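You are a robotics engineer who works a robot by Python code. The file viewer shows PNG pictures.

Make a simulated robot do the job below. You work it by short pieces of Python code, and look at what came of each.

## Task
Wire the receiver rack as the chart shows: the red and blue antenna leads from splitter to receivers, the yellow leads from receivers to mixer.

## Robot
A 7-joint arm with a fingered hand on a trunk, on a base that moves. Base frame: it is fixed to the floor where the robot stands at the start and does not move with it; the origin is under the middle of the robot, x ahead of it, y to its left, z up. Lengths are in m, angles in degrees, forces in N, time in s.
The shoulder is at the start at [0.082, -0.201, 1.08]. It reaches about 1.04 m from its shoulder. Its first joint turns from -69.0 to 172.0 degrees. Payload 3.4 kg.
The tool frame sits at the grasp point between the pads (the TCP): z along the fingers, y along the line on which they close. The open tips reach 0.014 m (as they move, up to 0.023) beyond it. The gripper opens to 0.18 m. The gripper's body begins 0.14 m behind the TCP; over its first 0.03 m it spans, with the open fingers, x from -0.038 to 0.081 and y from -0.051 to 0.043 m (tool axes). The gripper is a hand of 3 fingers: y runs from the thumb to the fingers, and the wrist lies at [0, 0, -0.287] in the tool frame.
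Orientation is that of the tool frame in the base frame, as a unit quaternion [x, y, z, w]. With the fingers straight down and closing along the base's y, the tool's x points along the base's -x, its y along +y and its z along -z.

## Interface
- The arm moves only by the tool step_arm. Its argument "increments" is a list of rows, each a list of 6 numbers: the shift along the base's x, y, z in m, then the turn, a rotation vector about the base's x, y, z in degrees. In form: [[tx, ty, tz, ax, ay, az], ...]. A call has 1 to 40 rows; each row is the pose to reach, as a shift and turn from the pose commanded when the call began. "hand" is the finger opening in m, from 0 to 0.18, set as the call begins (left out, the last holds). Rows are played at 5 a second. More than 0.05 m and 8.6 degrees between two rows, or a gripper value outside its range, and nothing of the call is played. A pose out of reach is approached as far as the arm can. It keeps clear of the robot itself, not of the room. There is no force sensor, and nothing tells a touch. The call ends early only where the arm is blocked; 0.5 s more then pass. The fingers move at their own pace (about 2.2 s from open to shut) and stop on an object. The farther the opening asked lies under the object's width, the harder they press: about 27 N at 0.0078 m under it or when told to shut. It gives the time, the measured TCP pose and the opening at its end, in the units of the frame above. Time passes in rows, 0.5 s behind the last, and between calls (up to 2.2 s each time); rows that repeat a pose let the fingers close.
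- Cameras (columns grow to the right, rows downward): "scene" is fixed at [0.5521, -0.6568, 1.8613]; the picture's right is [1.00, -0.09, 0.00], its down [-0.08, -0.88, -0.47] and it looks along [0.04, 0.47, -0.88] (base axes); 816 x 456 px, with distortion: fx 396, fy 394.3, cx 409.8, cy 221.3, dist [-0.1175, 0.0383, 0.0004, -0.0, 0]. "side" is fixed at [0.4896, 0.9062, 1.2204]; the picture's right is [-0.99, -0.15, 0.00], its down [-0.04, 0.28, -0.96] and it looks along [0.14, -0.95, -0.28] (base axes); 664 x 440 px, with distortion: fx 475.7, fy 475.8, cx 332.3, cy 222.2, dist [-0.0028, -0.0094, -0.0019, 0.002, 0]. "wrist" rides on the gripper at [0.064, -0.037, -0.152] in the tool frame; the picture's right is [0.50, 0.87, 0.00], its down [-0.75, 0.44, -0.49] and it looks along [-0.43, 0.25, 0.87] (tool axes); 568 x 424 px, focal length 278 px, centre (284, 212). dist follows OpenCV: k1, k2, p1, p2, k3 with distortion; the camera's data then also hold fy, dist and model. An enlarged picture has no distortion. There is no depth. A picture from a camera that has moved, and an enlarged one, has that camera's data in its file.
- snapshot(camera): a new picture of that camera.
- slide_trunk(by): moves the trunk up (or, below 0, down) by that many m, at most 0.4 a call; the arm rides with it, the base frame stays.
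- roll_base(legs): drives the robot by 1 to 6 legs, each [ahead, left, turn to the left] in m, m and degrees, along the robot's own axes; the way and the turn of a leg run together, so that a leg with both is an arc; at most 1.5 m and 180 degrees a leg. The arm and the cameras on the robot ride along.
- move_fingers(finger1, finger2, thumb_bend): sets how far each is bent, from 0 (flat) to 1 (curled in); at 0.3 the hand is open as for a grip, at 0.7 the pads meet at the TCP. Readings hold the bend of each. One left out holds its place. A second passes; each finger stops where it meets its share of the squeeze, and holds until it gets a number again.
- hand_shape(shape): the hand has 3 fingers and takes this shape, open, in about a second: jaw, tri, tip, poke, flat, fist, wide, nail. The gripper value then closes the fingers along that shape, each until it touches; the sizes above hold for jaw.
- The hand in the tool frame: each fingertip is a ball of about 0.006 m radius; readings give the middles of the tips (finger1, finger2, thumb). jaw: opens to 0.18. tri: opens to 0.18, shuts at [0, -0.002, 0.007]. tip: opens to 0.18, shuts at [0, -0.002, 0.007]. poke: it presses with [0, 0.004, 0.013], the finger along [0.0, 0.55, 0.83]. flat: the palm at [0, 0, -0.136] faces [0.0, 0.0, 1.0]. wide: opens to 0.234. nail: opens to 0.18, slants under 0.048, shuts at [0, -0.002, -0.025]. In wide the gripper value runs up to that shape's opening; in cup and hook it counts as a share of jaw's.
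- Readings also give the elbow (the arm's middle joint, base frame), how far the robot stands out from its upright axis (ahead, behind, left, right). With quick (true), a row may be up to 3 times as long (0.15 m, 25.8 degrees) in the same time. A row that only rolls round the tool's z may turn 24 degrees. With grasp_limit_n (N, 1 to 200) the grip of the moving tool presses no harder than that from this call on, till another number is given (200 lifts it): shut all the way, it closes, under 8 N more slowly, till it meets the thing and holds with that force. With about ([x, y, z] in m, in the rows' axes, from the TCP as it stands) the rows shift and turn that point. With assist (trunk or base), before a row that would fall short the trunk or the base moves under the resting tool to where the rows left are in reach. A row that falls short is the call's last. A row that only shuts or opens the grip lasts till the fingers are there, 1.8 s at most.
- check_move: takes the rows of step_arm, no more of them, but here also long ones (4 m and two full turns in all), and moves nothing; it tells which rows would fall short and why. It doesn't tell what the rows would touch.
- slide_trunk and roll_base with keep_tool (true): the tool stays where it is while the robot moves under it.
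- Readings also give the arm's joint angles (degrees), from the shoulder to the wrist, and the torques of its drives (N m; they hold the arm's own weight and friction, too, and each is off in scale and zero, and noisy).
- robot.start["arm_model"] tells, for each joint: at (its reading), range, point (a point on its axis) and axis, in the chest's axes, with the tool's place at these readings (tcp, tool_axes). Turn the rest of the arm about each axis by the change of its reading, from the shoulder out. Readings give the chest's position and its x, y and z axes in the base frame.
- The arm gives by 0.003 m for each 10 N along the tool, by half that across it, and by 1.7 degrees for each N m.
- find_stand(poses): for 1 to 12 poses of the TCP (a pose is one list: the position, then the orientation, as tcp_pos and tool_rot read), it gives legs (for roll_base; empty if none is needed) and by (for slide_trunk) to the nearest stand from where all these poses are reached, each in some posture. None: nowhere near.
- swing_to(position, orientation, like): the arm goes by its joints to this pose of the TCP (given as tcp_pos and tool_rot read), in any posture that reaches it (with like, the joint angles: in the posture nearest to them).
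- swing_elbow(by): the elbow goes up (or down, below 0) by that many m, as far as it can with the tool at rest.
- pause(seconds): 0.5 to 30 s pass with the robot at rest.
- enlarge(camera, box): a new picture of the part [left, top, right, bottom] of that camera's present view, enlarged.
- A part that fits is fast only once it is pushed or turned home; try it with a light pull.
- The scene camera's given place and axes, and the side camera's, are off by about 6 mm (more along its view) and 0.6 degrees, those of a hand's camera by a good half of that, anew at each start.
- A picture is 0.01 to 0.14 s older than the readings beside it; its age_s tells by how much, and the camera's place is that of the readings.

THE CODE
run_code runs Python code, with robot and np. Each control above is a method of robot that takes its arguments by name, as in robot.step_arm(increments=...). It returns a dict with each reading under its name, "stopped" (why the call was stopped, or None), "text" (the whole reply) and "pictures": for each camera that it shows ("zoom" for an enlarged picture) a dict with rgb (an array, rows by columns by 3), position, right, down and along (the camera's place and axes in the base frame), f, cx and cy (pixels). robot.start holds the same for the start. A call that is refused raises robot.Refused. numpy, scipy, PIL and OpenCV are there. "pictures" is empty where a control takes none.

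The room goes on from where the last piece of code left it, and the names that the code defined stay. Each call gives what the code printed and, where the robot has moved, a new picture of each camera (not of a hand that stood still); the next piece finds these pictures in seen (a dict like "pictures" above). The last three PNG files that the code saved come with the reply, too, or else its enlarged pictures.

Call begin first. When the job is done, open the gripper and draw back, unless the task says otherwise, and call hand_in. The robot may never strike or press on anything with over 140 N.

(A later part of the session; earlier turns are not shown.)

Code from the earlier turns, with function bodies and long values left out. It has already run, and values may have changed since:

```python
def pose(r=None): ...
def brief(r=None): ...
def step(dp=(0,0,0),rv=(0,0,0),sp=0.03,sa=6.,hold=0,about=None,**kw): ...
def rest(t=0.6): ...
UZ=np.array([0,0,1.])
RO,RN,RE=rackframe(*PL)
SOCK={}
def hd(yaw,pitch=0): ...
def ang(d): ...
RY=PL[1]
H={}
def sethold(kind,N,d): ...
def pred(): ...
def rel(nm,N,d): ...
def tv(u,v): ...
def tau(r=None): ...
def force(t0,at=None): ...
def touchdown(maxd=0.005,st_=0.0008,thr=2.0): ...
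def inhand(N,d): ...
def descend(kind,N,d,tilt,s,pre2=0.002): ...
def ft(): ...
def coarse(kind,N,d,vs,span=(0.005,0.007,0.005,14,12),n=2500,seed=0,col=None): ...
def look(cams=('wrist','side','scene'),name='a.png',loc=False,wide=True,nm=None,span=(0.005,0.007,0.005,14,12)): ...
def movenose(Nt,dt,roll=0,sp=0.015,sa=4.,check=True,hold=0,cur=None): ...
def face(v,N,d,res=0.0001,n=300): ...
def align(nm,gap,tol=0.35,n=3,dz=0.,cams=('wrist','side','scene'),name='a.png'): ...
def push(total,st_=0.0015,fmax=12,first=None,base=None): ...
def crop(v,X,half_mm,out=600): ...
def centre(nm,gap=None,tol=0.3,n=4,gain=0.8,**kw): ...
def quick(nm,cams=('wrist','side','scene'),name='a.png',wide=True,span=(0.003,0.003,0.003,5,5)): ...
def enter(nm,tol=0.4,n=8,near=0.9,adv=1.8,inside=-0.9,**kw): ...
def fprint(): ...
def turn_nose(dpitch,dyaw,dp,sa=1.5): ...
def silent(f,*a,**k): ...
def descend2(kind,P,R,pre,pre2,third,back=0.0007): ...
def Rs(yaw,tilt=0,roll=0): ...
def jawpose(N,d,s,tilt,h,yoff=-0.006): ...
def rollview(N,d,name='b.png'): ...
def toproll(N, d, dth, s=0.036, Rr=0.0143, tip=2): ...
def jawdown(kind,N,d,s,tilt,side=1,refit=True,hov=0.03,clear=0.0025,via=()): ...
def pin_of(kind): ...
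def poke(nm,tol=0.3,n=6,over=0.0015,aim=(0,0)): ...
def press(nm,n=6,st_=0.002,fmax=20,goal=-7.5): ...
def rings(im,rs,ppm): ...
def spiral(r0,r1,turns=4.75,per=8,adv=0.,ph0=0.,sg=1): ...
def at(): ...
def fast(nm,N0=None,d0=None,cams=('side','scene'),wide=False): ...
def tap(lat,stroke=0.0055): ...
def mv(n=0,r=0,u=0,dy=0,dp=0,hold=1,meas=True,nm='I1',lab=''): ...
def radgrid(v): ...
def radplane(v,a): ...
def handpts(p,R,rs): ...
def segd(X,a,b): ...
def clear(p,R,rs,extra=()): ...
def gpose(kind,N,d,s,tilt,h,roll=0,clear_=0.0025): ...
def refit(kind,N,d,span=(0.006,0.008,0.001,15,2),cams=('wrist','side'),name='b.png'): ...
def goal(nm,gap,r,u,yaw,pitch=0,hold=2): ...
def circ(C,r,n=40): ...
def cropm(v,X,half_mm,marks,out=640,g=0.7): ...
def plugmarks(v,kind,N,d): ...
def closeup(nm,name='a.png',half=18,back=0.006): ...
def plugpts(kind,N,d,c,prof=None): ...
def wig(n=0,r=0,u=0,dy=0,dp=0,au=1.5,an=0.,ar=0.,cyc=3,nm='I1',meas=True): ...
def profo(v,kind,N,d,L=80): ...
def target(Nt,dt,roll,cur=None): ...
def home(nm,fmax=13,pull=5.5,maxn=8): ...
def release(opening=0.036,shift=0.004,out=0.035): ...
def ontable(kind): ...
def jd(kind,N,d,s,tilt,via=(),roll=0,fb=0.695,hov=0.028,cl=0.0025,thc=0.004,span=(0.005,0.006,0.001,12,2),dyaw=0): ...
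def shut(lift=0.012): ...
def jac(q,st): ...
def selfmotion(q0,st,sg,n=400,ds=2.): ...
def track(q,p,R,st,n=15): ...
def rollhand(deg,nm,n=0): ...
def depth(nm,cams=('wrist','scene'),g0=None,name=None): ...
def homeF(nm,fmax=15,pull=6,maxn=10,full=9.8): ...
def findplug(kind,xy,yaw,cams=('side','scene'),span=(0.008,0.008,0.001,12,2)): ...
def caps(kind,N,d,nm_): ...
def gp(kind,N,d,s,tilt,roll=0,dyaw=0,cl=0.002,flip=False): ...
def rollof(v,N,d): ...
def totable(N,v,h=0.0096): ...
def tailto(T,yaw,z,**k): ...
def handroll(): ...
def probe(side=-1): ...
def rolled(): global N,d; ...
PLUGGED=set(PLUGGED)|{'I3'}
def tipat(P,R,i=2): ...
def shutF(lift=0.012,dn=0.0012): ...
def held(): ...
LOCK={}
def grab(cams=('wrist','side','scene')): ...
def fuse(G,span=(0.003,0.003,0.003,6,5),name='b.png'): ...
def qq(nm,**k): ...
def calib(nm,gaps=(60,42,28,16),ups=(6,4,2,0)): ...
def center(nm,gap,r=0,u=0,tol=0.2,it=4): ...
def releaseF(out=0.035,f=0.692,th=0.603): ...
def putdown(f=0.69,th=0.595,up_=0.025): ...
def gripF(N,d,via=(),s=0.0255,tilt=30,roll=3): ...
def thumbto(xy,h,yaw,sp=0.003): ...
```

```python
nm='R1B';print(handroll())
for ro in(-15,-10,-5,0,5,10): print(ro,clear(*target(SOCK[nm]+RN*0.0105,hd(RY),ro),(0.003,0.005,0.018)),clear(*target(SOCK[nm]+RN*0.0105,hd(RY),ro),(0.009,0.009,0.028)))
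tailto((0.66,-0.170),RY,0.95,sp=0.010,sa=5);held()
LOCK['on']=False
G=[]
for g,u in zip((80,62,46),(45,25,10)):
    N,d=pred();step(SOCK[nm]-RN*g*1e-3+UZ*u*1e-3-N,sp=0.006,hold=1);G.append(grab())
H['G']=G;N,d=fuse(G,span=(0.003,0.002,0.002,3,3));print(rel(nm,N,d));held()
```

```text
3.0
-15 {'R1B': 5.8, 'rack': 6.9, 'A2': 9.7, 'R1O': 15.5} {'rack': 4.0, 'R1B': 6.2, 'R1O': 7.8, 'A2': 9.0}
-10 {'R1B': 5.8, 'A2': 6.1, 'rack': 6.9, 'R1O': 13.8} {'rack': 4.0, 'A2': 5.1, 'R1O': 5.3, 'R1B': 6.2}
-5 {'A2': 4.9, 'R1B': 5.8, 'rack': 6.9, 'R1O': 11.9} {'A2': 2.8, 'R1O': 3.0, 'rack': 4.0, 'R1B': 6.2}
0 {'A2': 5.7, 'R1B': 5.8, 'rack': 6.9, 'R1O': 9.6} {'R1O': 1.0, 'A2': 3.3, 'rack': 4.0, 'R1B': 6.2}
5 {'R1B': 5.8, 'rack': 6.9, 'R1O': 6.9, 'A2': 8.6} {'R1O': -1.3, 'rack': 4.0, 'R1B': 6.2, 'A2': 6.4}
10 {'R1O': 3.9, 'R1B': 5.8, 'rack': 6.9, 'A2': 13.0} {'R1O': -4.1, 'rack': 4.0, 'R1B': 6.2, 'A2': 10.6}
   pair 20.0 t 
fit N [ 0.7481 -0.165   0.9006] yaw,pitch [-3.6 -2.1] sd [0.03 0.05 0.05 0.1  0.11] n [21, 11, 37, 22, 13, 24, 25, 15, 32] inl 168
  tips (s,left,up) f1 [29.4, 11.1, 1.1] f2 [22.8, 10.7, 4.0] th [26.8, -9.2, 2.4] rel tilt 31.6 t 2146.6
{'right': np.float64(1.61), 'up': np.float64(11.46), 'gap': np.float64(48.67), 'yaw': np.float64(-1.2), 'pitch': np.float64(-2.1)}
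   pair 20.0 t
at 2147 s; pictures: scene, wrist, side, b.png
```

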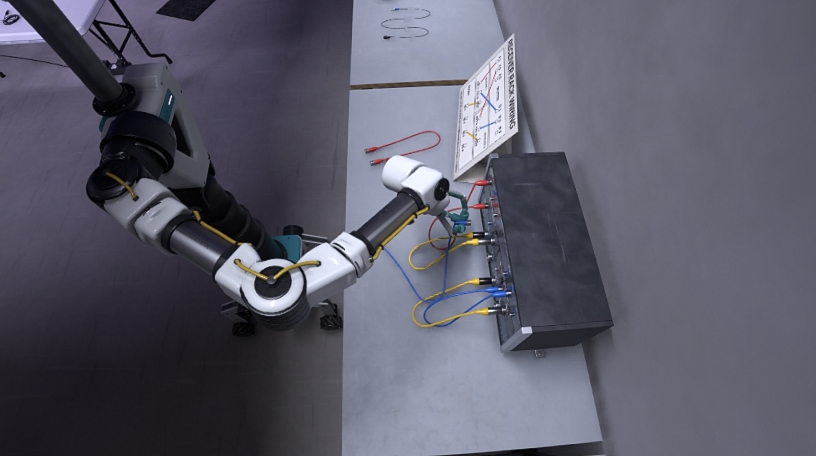

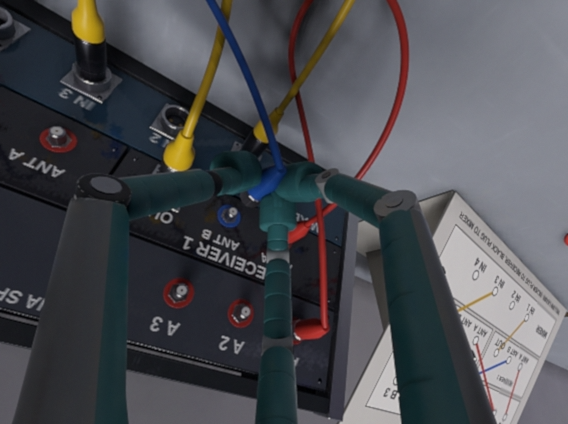

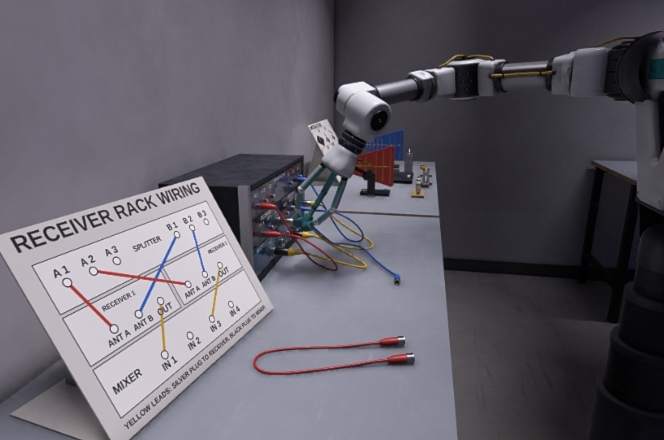

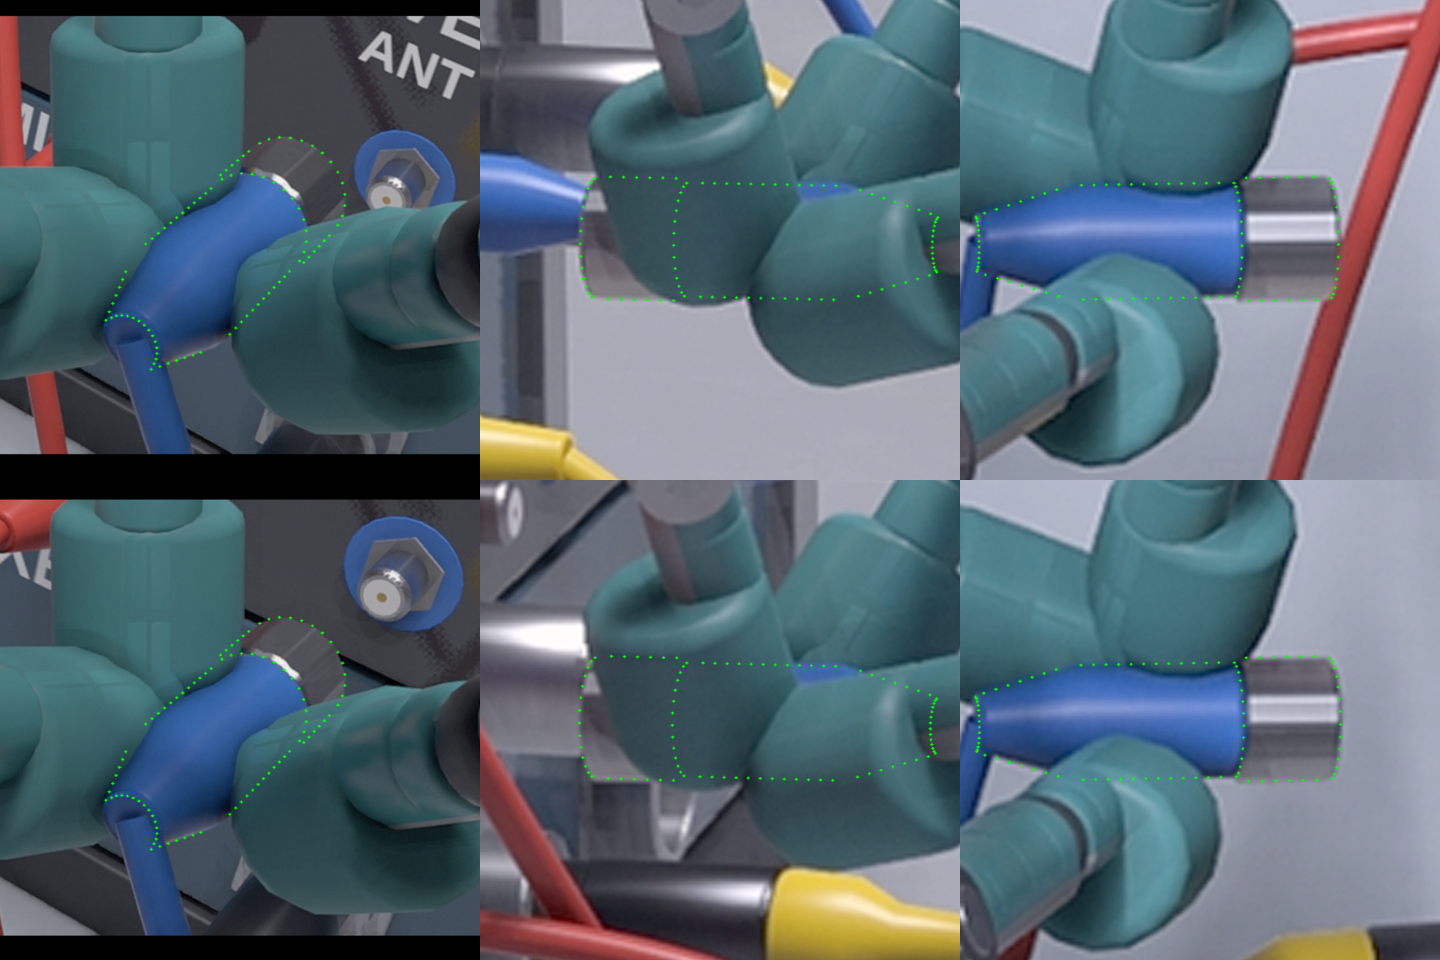

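```python
H['t0']=tau()
Nt=SOCK[nm]-RN*0.034+UZ*0.003
movenose(Nt,hd(RY),roll=-13,sp=0.004,sa=3,hold=1,cur=H['last']);sethold('F',Nt,hd(RY));qq(nm)
goal(nm,18,0,0.8,0);
e=goal(nm,7,-0.1,0.4,0); fprint();H['t0']=tau()
center(nm,2,r=-0.1,u=0.3,tol=.3,it=2); center(nm,0.3,r=-0.1,u=0.3,tol=.3,it=2)
closeup(nm,'b.png',half=14,back=0.002);print(clear(*pose(),(0.003,0.005,0.018)),handroll());brief()
```

```text
L {'right': 0.14, 'up': 2.53, 'gap': 33.25, 'yaw': -0.1, 'pitch': 0.2}
goal (18, 0, 0.8, 0)  L {'right': -0.06, 'up': 0.65, 'gap': 18.55, 'yaw': 0.3, 'pitch': 0.1}
goal (7, -0.1, 0.4, 0)  L {'right': -0.15, 'up': 0.97, 'gap': 6.35, 'yaw': -0.2, 'pitch': -0.4}
   F(back,right,up) [ 0.  -0.7 -1.2] [[0.0024, 0.0012, 0.0064], [0.0004, -0.0192, 0.0049]]
 (np.float64(4.35), np.float64(0.05), np.float64(-0.67), 0, 0) [-0.1 -0.2 -0.1]  L {'right': -0.2, 'up': 0.01, 'gap': 2.69, 'yaw': -0.1, 'pitch': -0.5}
 (np.float64(2.39), np.float64(0.1), np.float64(0.29), 0, 0) [0.3 0.3 0.5]  L {'right': 0.47, 'up': 0.21, 'gap': -0.37, 'yaw': -0.1, 'pitch': -0.5}
 (np.float64(-0.67), np.float64(-0.57), np.float64(0.09), 0, 0) [-0.7 -0.6 -0.8]  L {'right': 0.35, 'up': 0.74, 'gap': 0.36, 'yaw': -0.2, 'pitch': -0.5}
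{'R1B': 12.9, 'R1O': 14.9, 'R1A': 16.1, 'rack': 16.3} -10.1
t 2158.0 tcp [0.7666, -0.1543, 0.8963] q [92.1, 29.8, -101.3, 73.0, -116.5, 63.8, 137.3] bend [0.71, 0.7, 0.63] stopped None
at 2158 s; pictures: scene, wrist, side, b.png
```

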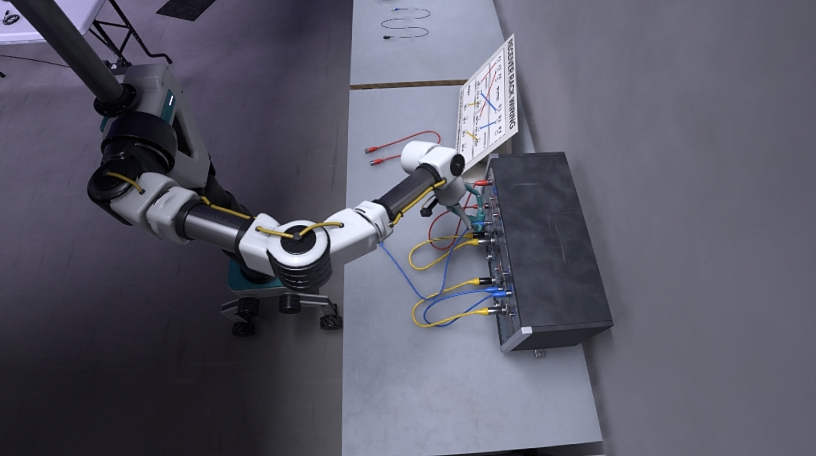

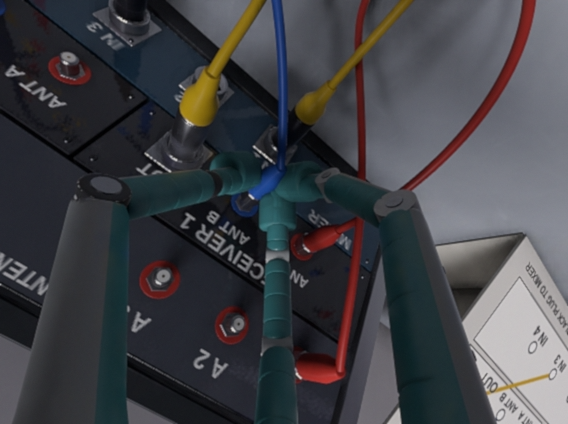

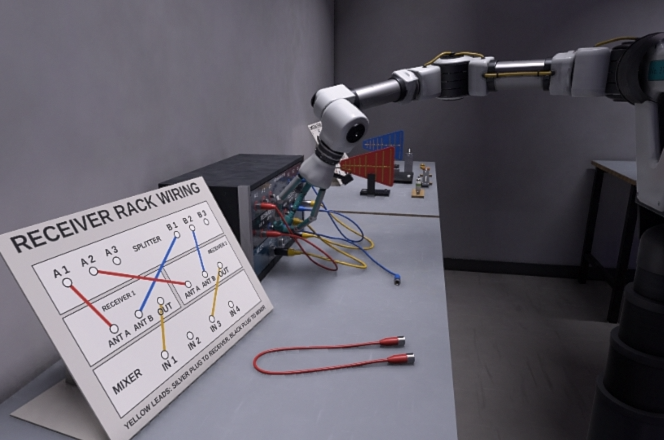

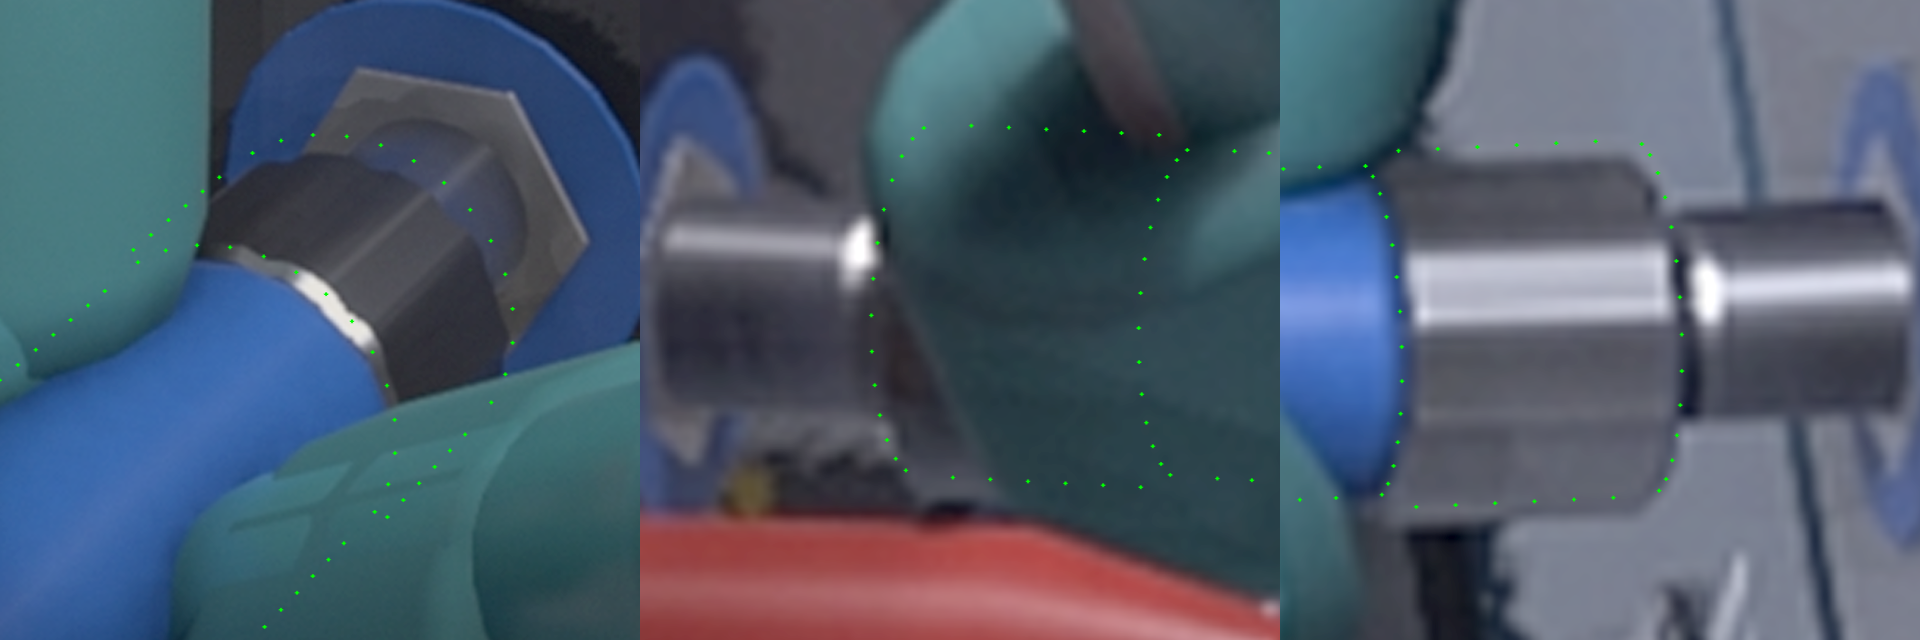

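```python
N,d=H['last'];Pp=N-d*0.026;y,p=ang(d);d2=hd(y,p-2);sethold('F',Pp+d2*0.026,d2);LOCK['on']=False
G=[]
for i in range(3):
    step(-RN*0.004,sp=0.002,hold=1);G.append(grab())
N,d=fuse(G,span=(0.0006,0.0006,0.0006,1.2,1.2));print(rel(nm,N,d));held()
```

```text
fit N [ 0.7842 -0.166   0.8885] yaw,pitch [-3.3 -1.1] sd [0.04 0.07 0.06 0.15 0.14] n [17, 5, 37, 22, 6, 28, 18, 8, 24] inl 130
  tips (s,left,up) f1 [29.7, 11.8, -1.0] f2 [23.1, 12.1, 2.0] th [26.9, -7.7, 4.9] rel tilt 32.3 t 2163.7
{'right': np.float64(1.08), 'up': np.float64(-0.64), 'gap': np.float64(12.59), 'yaw': np.float64(-0.9), 'pitch': np.float64(-1.1)}
   pair 20.0 t
at 2164 s; pictures: scene, wrist, side, b.png
```

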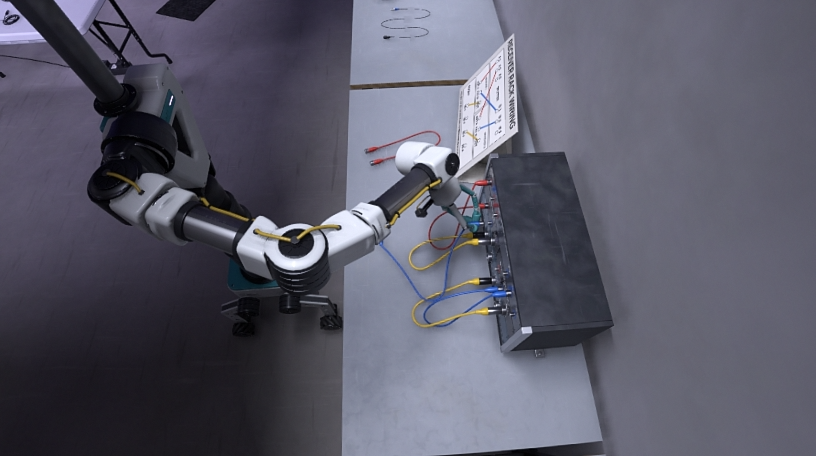

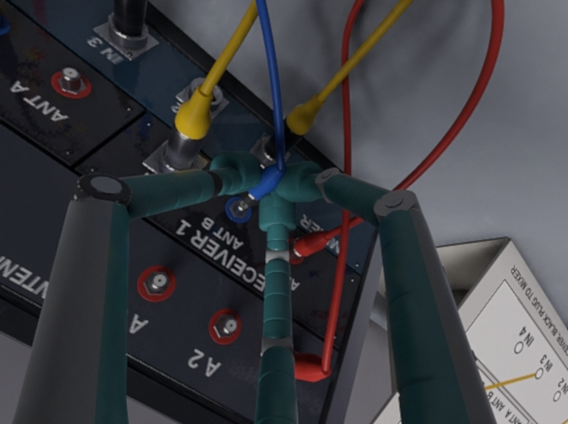

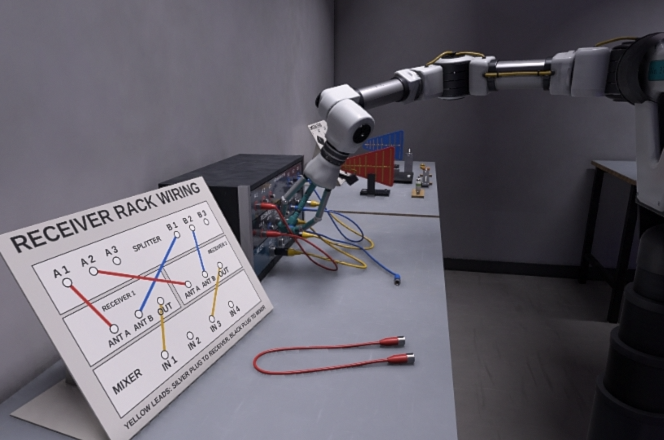

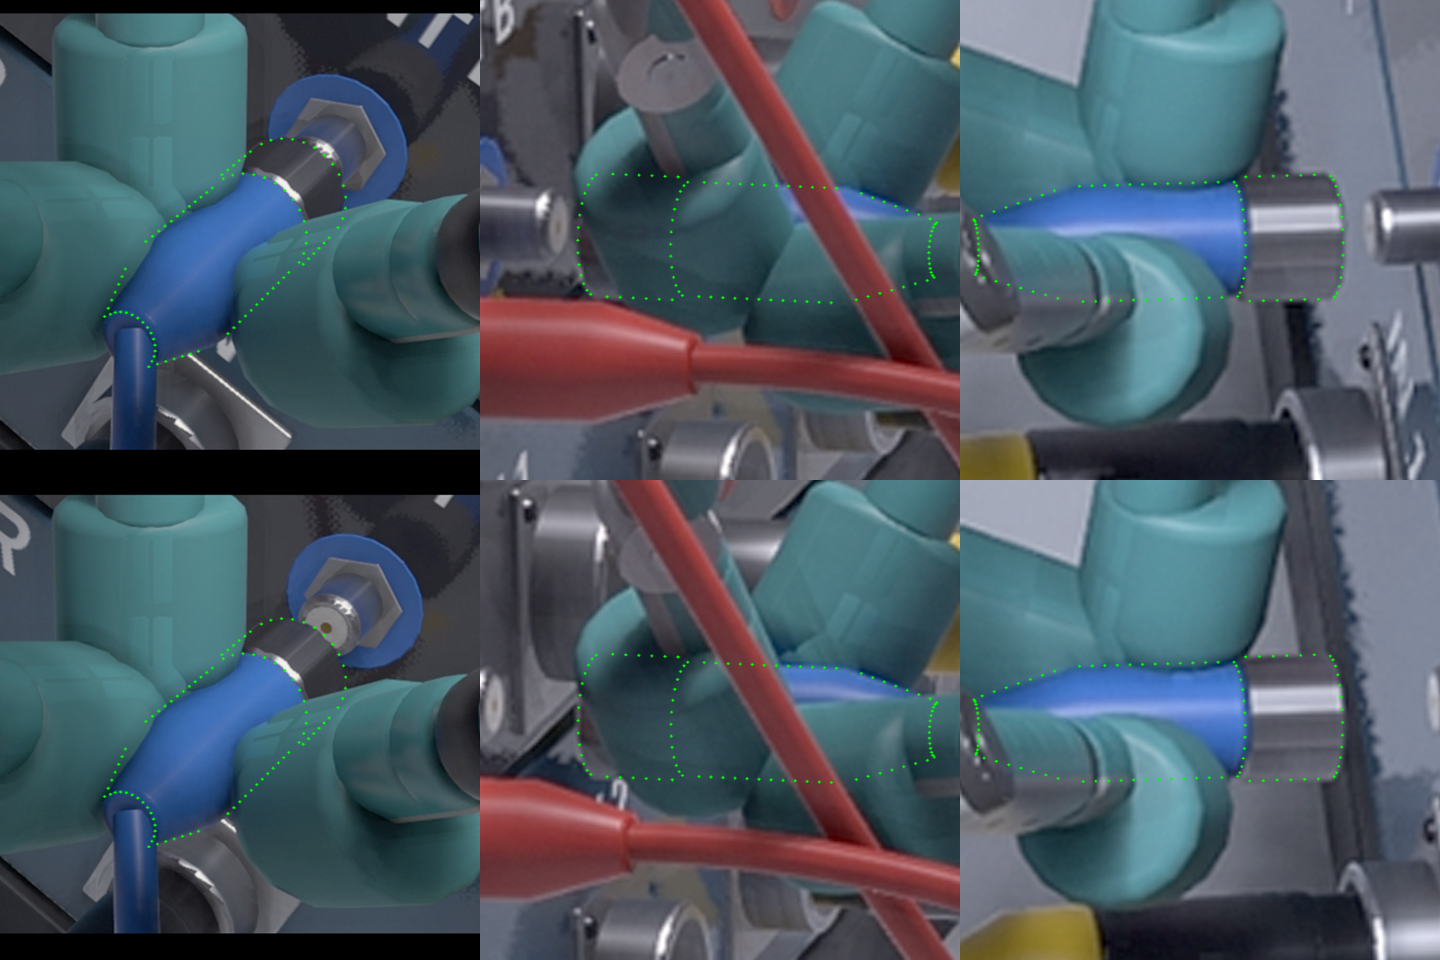

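```python
e=goal(nm,6,-0.1,0.3,0,pitch=0.3); fprint();H['t0']=tau()
center(nm,2,r=-0.1,u=0.3,tol=.3,it=1); center(nm,0.3,r=-0.1,u=0.3,tol=.35,it=1)
closeup(nm,'b.png',half=14,back=0.002)
```

```text
goal (6, -0.1, 0.3, 0)  L {'right': -0.63, 'up': 0.55, 'gap': 6.74, 'yaw': -0.1, 'pitch': 0.4}
   F(back,right,up) [-0.2 -0.  -0.1] [[0.0024, 0.0012, 0.0064], [0.0004, -0.0192, 0.0049]]
 (np.float64(4.74), np.float64(0.53), np.float64(-0.25), 0, 0) [ 0.4 -0.1  0.3]  L {'right': 0.33, 'up': -0.04, 'gap': 1.86, 'yaw': -0.1, 'pitch': 0.4}
 (np.float64(1.56), np.float64(-0.43), np.float64(0.34), 0, 0) [1.3 0.8 1. ]  L {'right': -0.25, 'up': -0.01, 'gap': -0.36, 'yaw': -0.2, 'pitch': 0.4}
at 2169 s; pictures: scene, wrist, side, b.png
```

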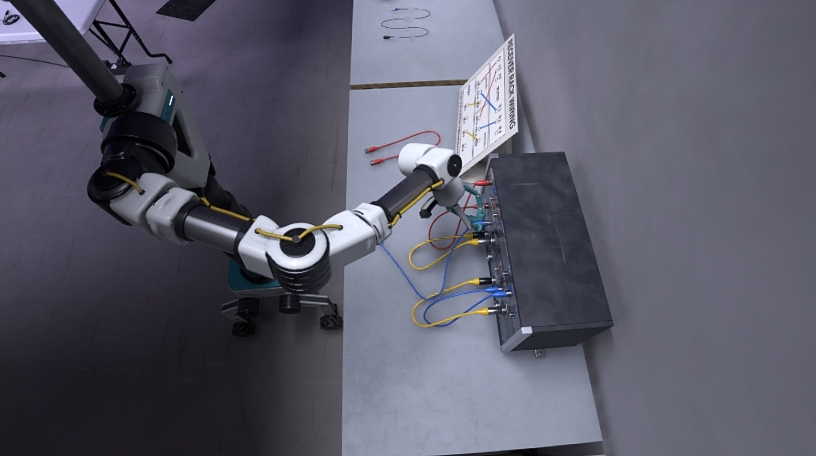

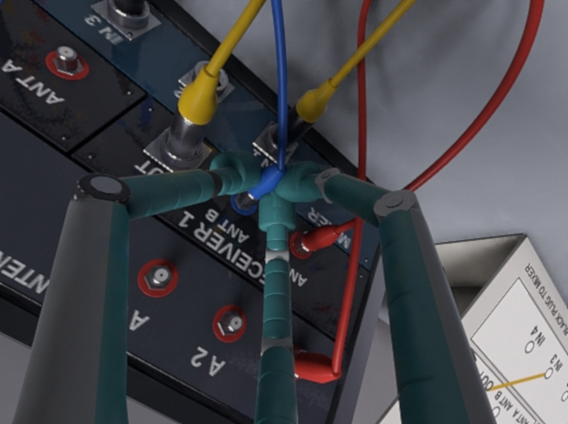

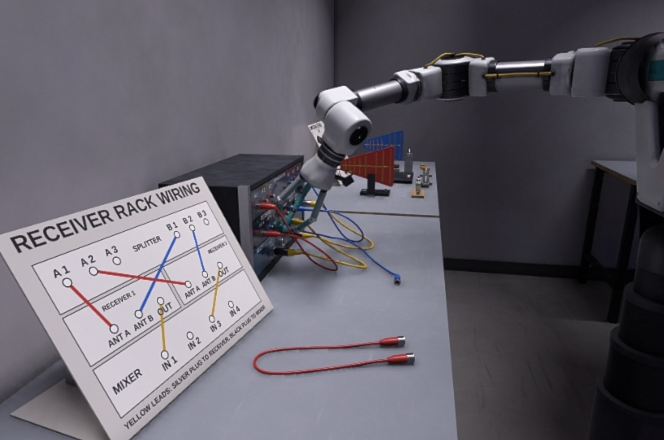

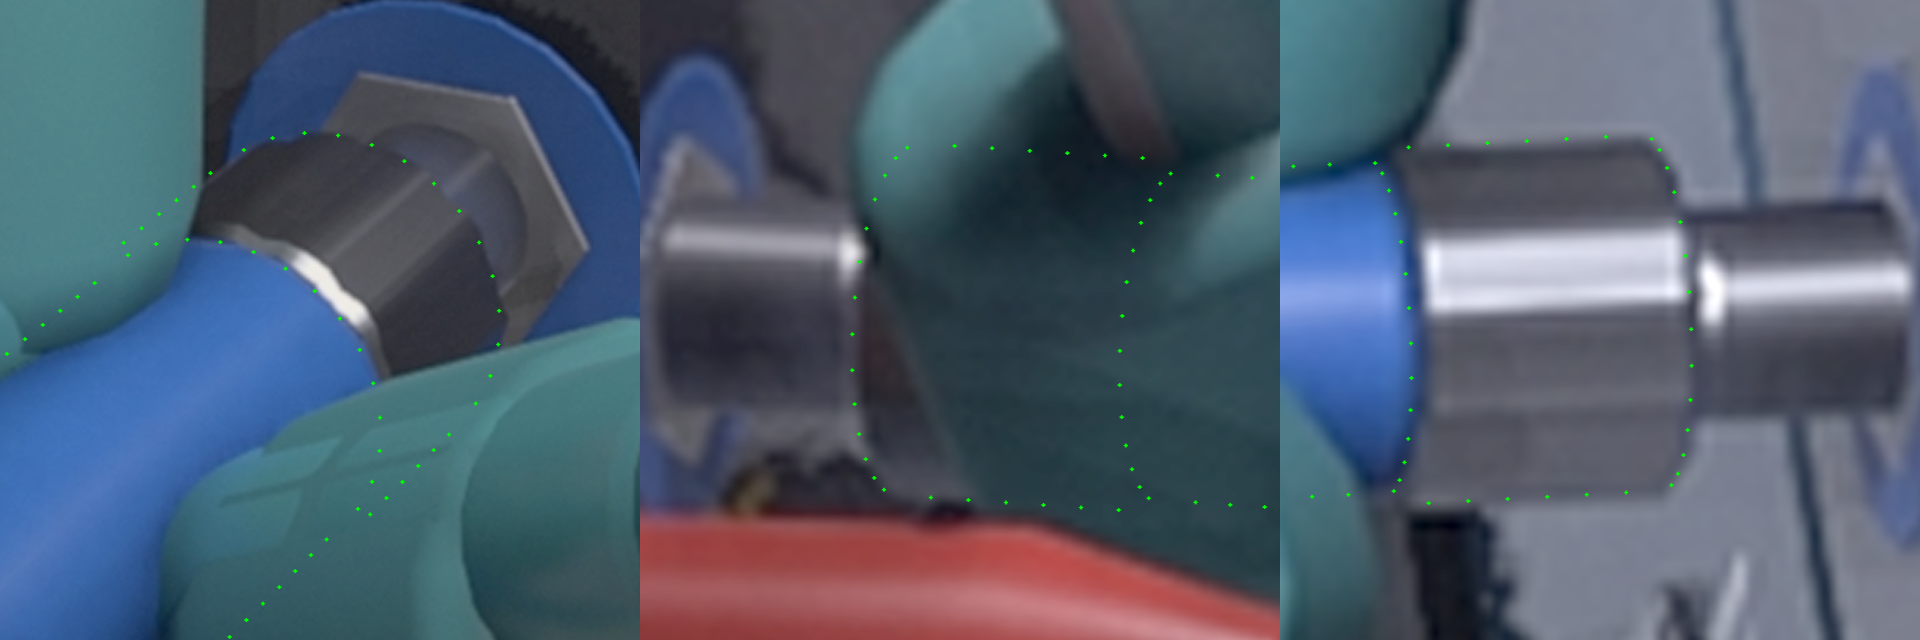

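```python
mv(n=0,u=0.7,r=0.5,nm=nm);closeup(nm,'a.png',half=14,back=0.002)
for i in range(3):
    e=mv(n=1.5,nm=nm)
    if silent(fprint)[0]>7: break
closeup(nm,'b.png',half=14,back=0.002)
```

```text
(0, 0.5, 0.7, 0, 0) [ 0.1  0.3 -0.3]  L {'right': 0.12, 'up': 0.77, 'gap': -0.51, 'yaw': -0.1, 'pitch': 0.3}
 (1.5, 0, 0, 0, 0) [ 1.6  0.3 -0.4]  L {'right': -0.1, 'up': 1.53, 'gap': -1.48, 'yaw': -0.1, 'pitch': 0.3}
 (1.5, 0, 0, 0, 0) [3.  0.4 0.8]  L {'right': -0.47, 'up': 1.09, 'gap': -2.67, 'yaw': -0.1, 'pitch': 0.3}
 (1.5, 0, 0, 0, 0) [3.9 0.5 0.4]  L {'right': -0.4, 'up': 1.23, 'gap': -3.42, 'yaw': -0.1, 'pitch': 0.3}
at 2174 s; pictures: scene, wrist, side, a.png, b.png
```

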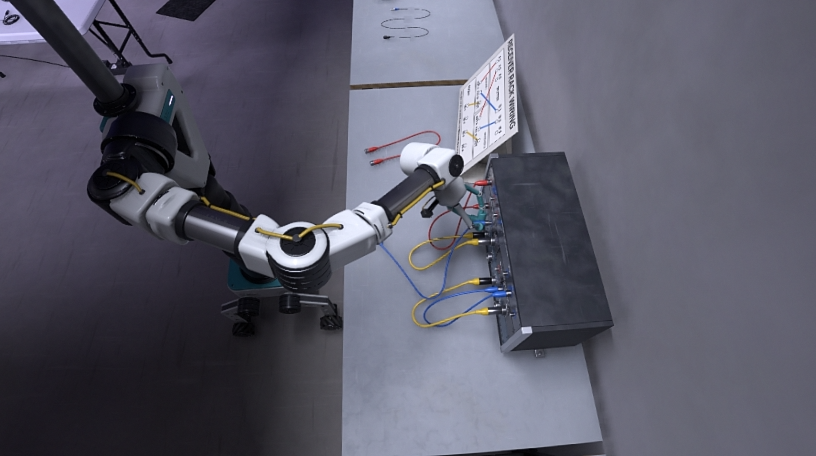

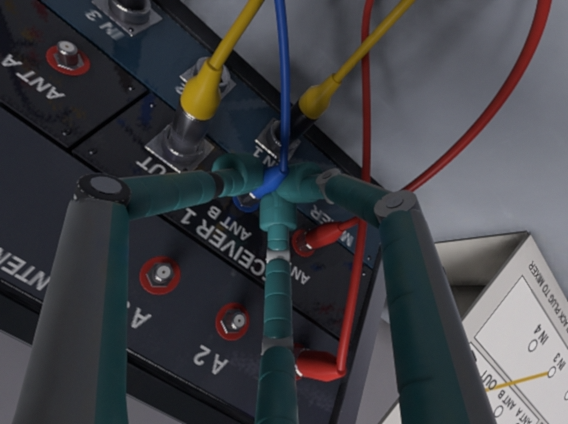

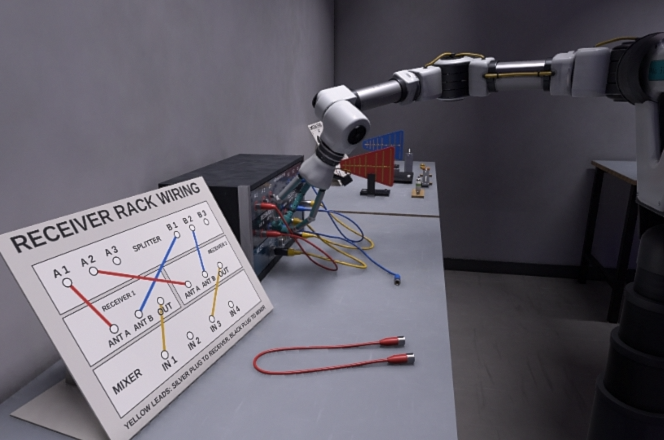

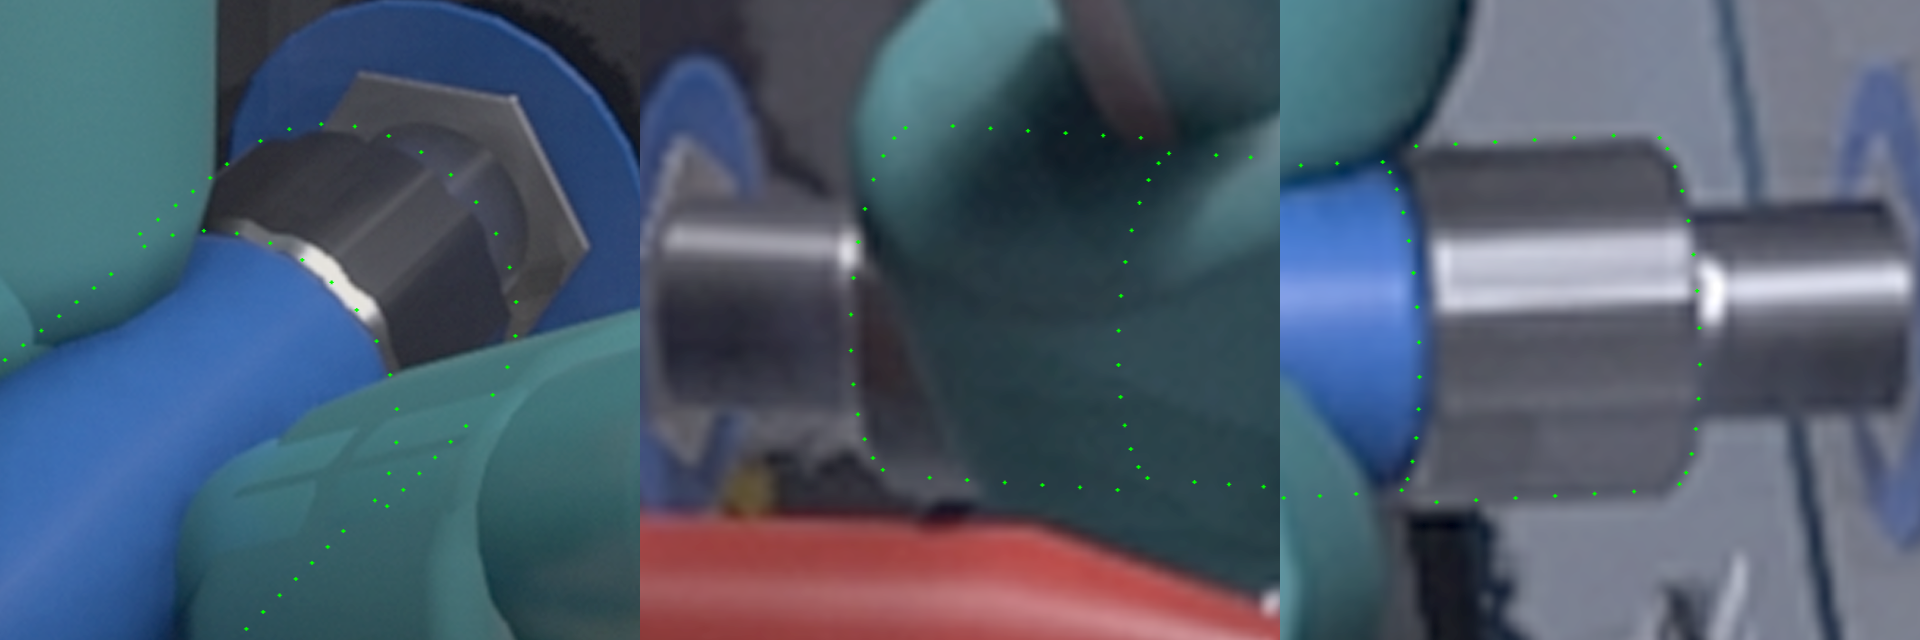

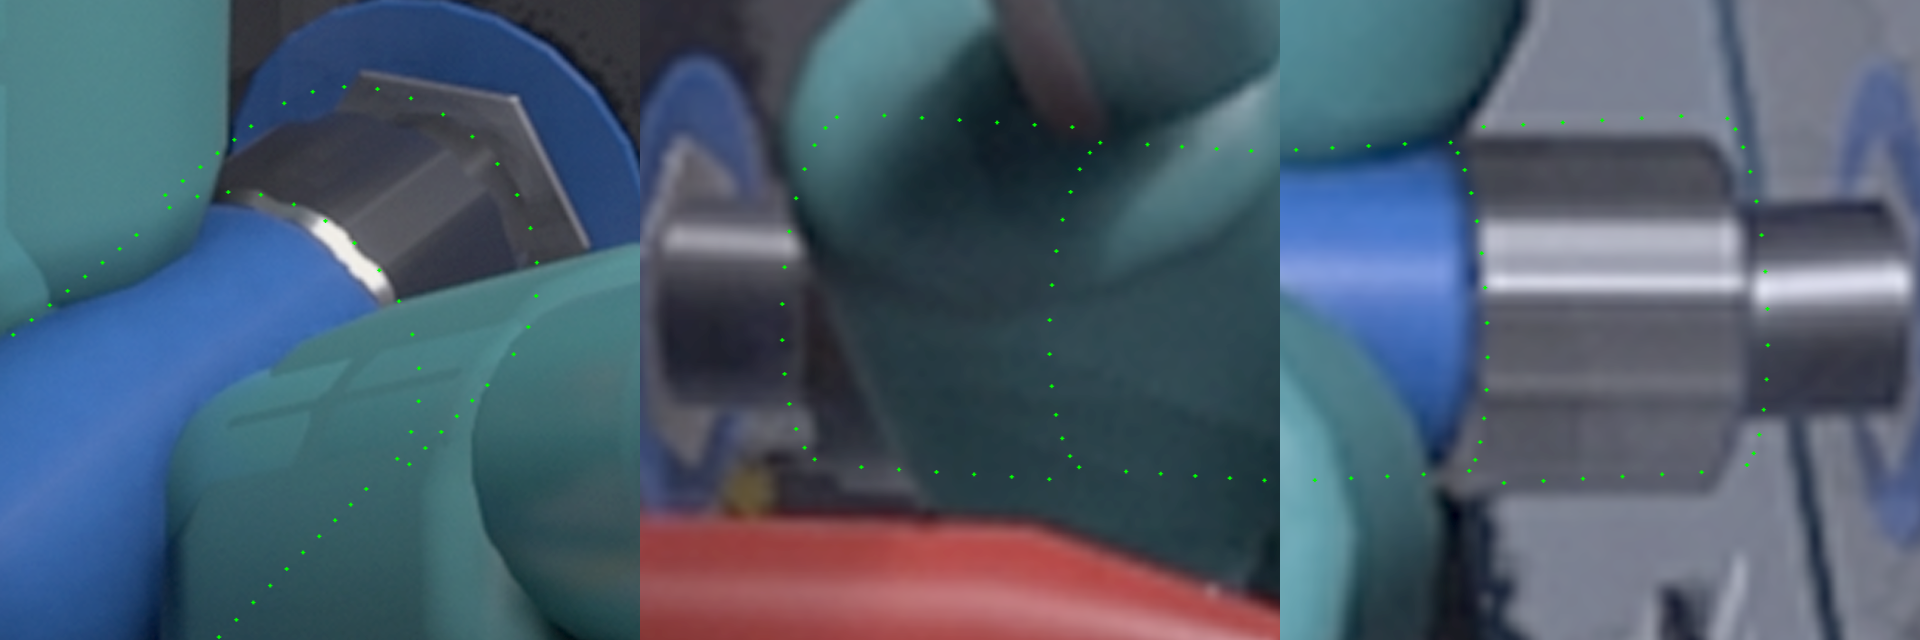

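```python
LOCK['on']=False
mv(n=0.5,r=0.5,u=-0.8,nm=nm,meas=False)
ok=homeF(nm,fmax=15,full=9.5);print(ok)
```

```text
(0.5, 0.5, -0.8, 0, 0) [ 4.4 -0.1  1.1]
 (2, 0, 0, 0, 0) [ 5.3 -0.3  1.4]
 (2, 0, 0, 0, 0) [7.7 0.1 1.6]
 (2, 0, 0, 0, 0) [10.1  0.6  2. ]
 (2, 0, 0, 0, 0) [12.4  1.6  2.5]
 (2, 0, 0, 0, 0) [10.   1.2  2.6]
 (2, 0, 0, 0, 0) [11.8  1.4  1.9]
 (2, 0, 0, 0, 0) [16.7  2.4  3.7]
pressed depth 9.97 {'rack': 4.3, 'R1B': 5.5, 'A2': 9.5, 'R1A': 14.5}
 (np.float64(-6.975890864911538), 0, 0, 0, 0) [4.5 0.6 1.7]
 (-0.9, 0, 0, 0, 0) [2.2 0.  1.1]
 (-0.9, 0, 0, 0, 0) [-0.7 -0.7  0.6]
 (-0.9, 0, 0, 0, 0) [-2.6 -1.9 -0.4]
 (-0.9, 0, 0, 0, 0) [-4.  -1.8  0.2]
 (-0.9, 0, 0, 0, 0) [-6.7 -2.9 -0.5]
pulled depth 9.96 HOLDS
 (np.float64(2.981277793663733), 0, 0, 0, 0) [-1.4 -1.1  0.4]
True
at 2185 s; pictures: scene, wrist, side, b.png
```

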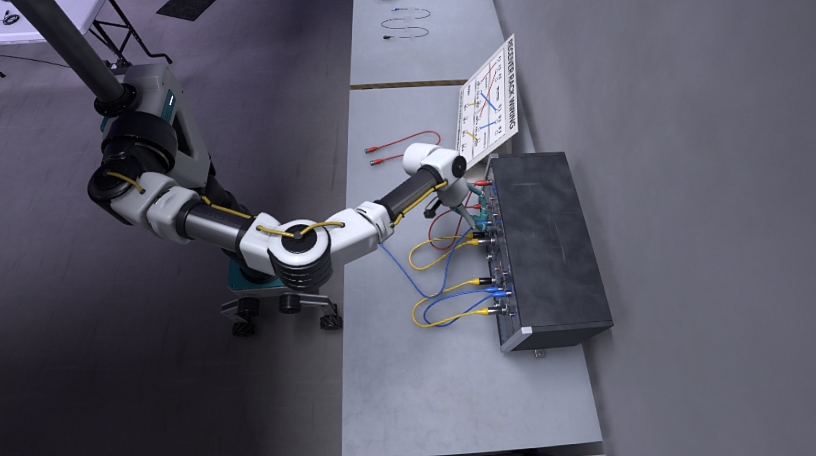

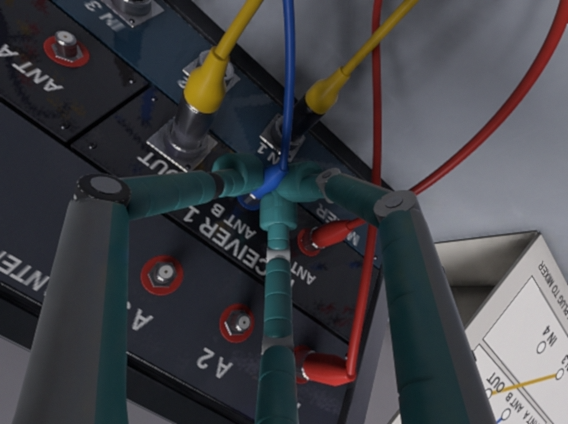

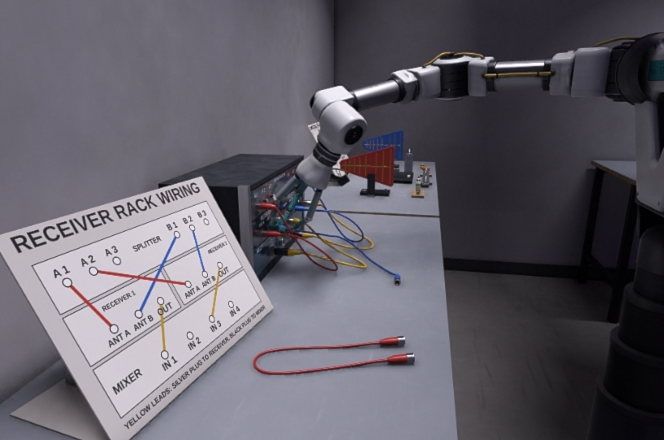

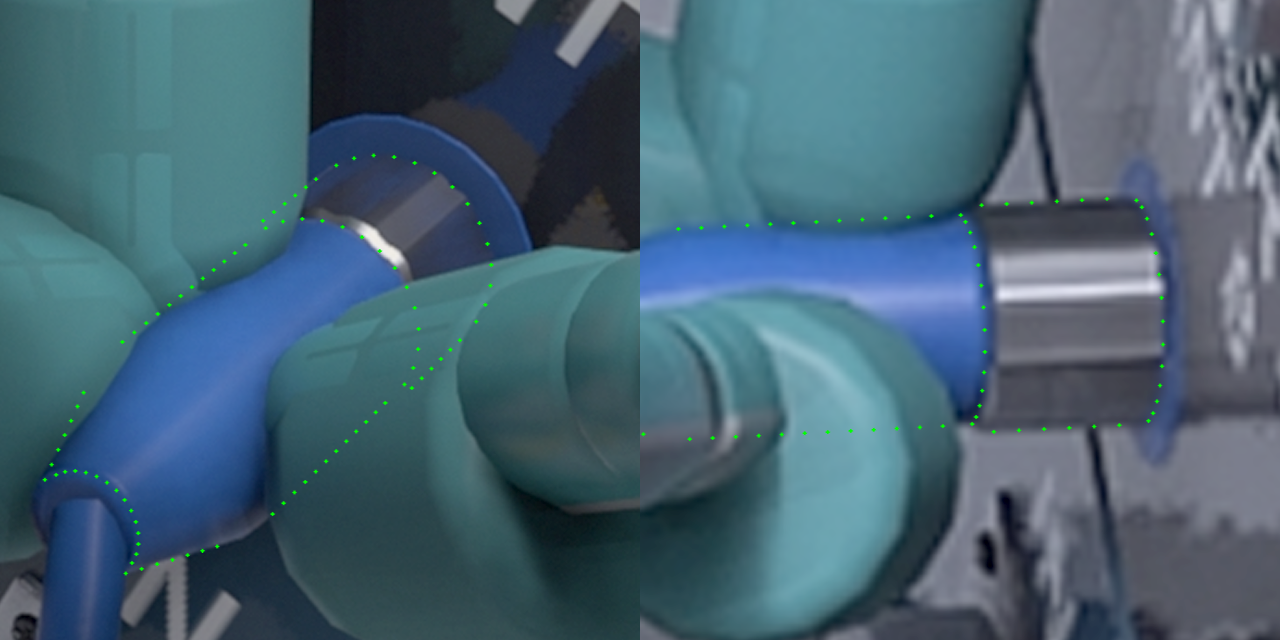

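```python
mv(n=0.7,r=-0.3,nm=nm,meas=False)
releaseF();PLUGGED.add('R1B')
print(clear(*pose(),(0.009,0.009,0.028)))
step(-RN*0.03+UZ*0.02,sp=0.008);fprint();rest()
print(depth(nm,cams=('wrist','scene'),name='b.png'))
```

```text
(0.7, -0.3, 0, 0, 0) [ 2.2 -0.2  1.6]
  t 2187.0 [0.69, 0.69, 0.6] [[8.4, 4.5, 6.6], [-8.2, 4.2, 8.0], [0.5, -27.0, 6.6]] pair 32.5 h [104.  111.5 113.7]
   F(back,right,up) [-0.1 -0.1  0.1] [[0.0084, 0.0045, 0.0066], [0.0005, -0.027, 0.0066]]
   F(back,right,up) [ 0.  -0.   0.2] [[0.0084, 0.0045, 0.0066], [0.0003, -0.0286, 0.0067]]
   F(back,right,up) [-0.8 -0.3 -0.7] [[0.0084, 0.0045, 0.0066], [0.0004, -0.0284, 0.0071]]
{'R1Bc': 14.2, 'R1B': 16.6, 'A2': 18.4, 'rack': 22.9}
   F(back,right,up) [-0.6 -0.2 -0.3] [[0.0084, 0.0045, 0.0066], [0.0004, -0.0284, 0.0071]]
9.98
at 2192 s; pictures: scene, wrist, side, b.png
```

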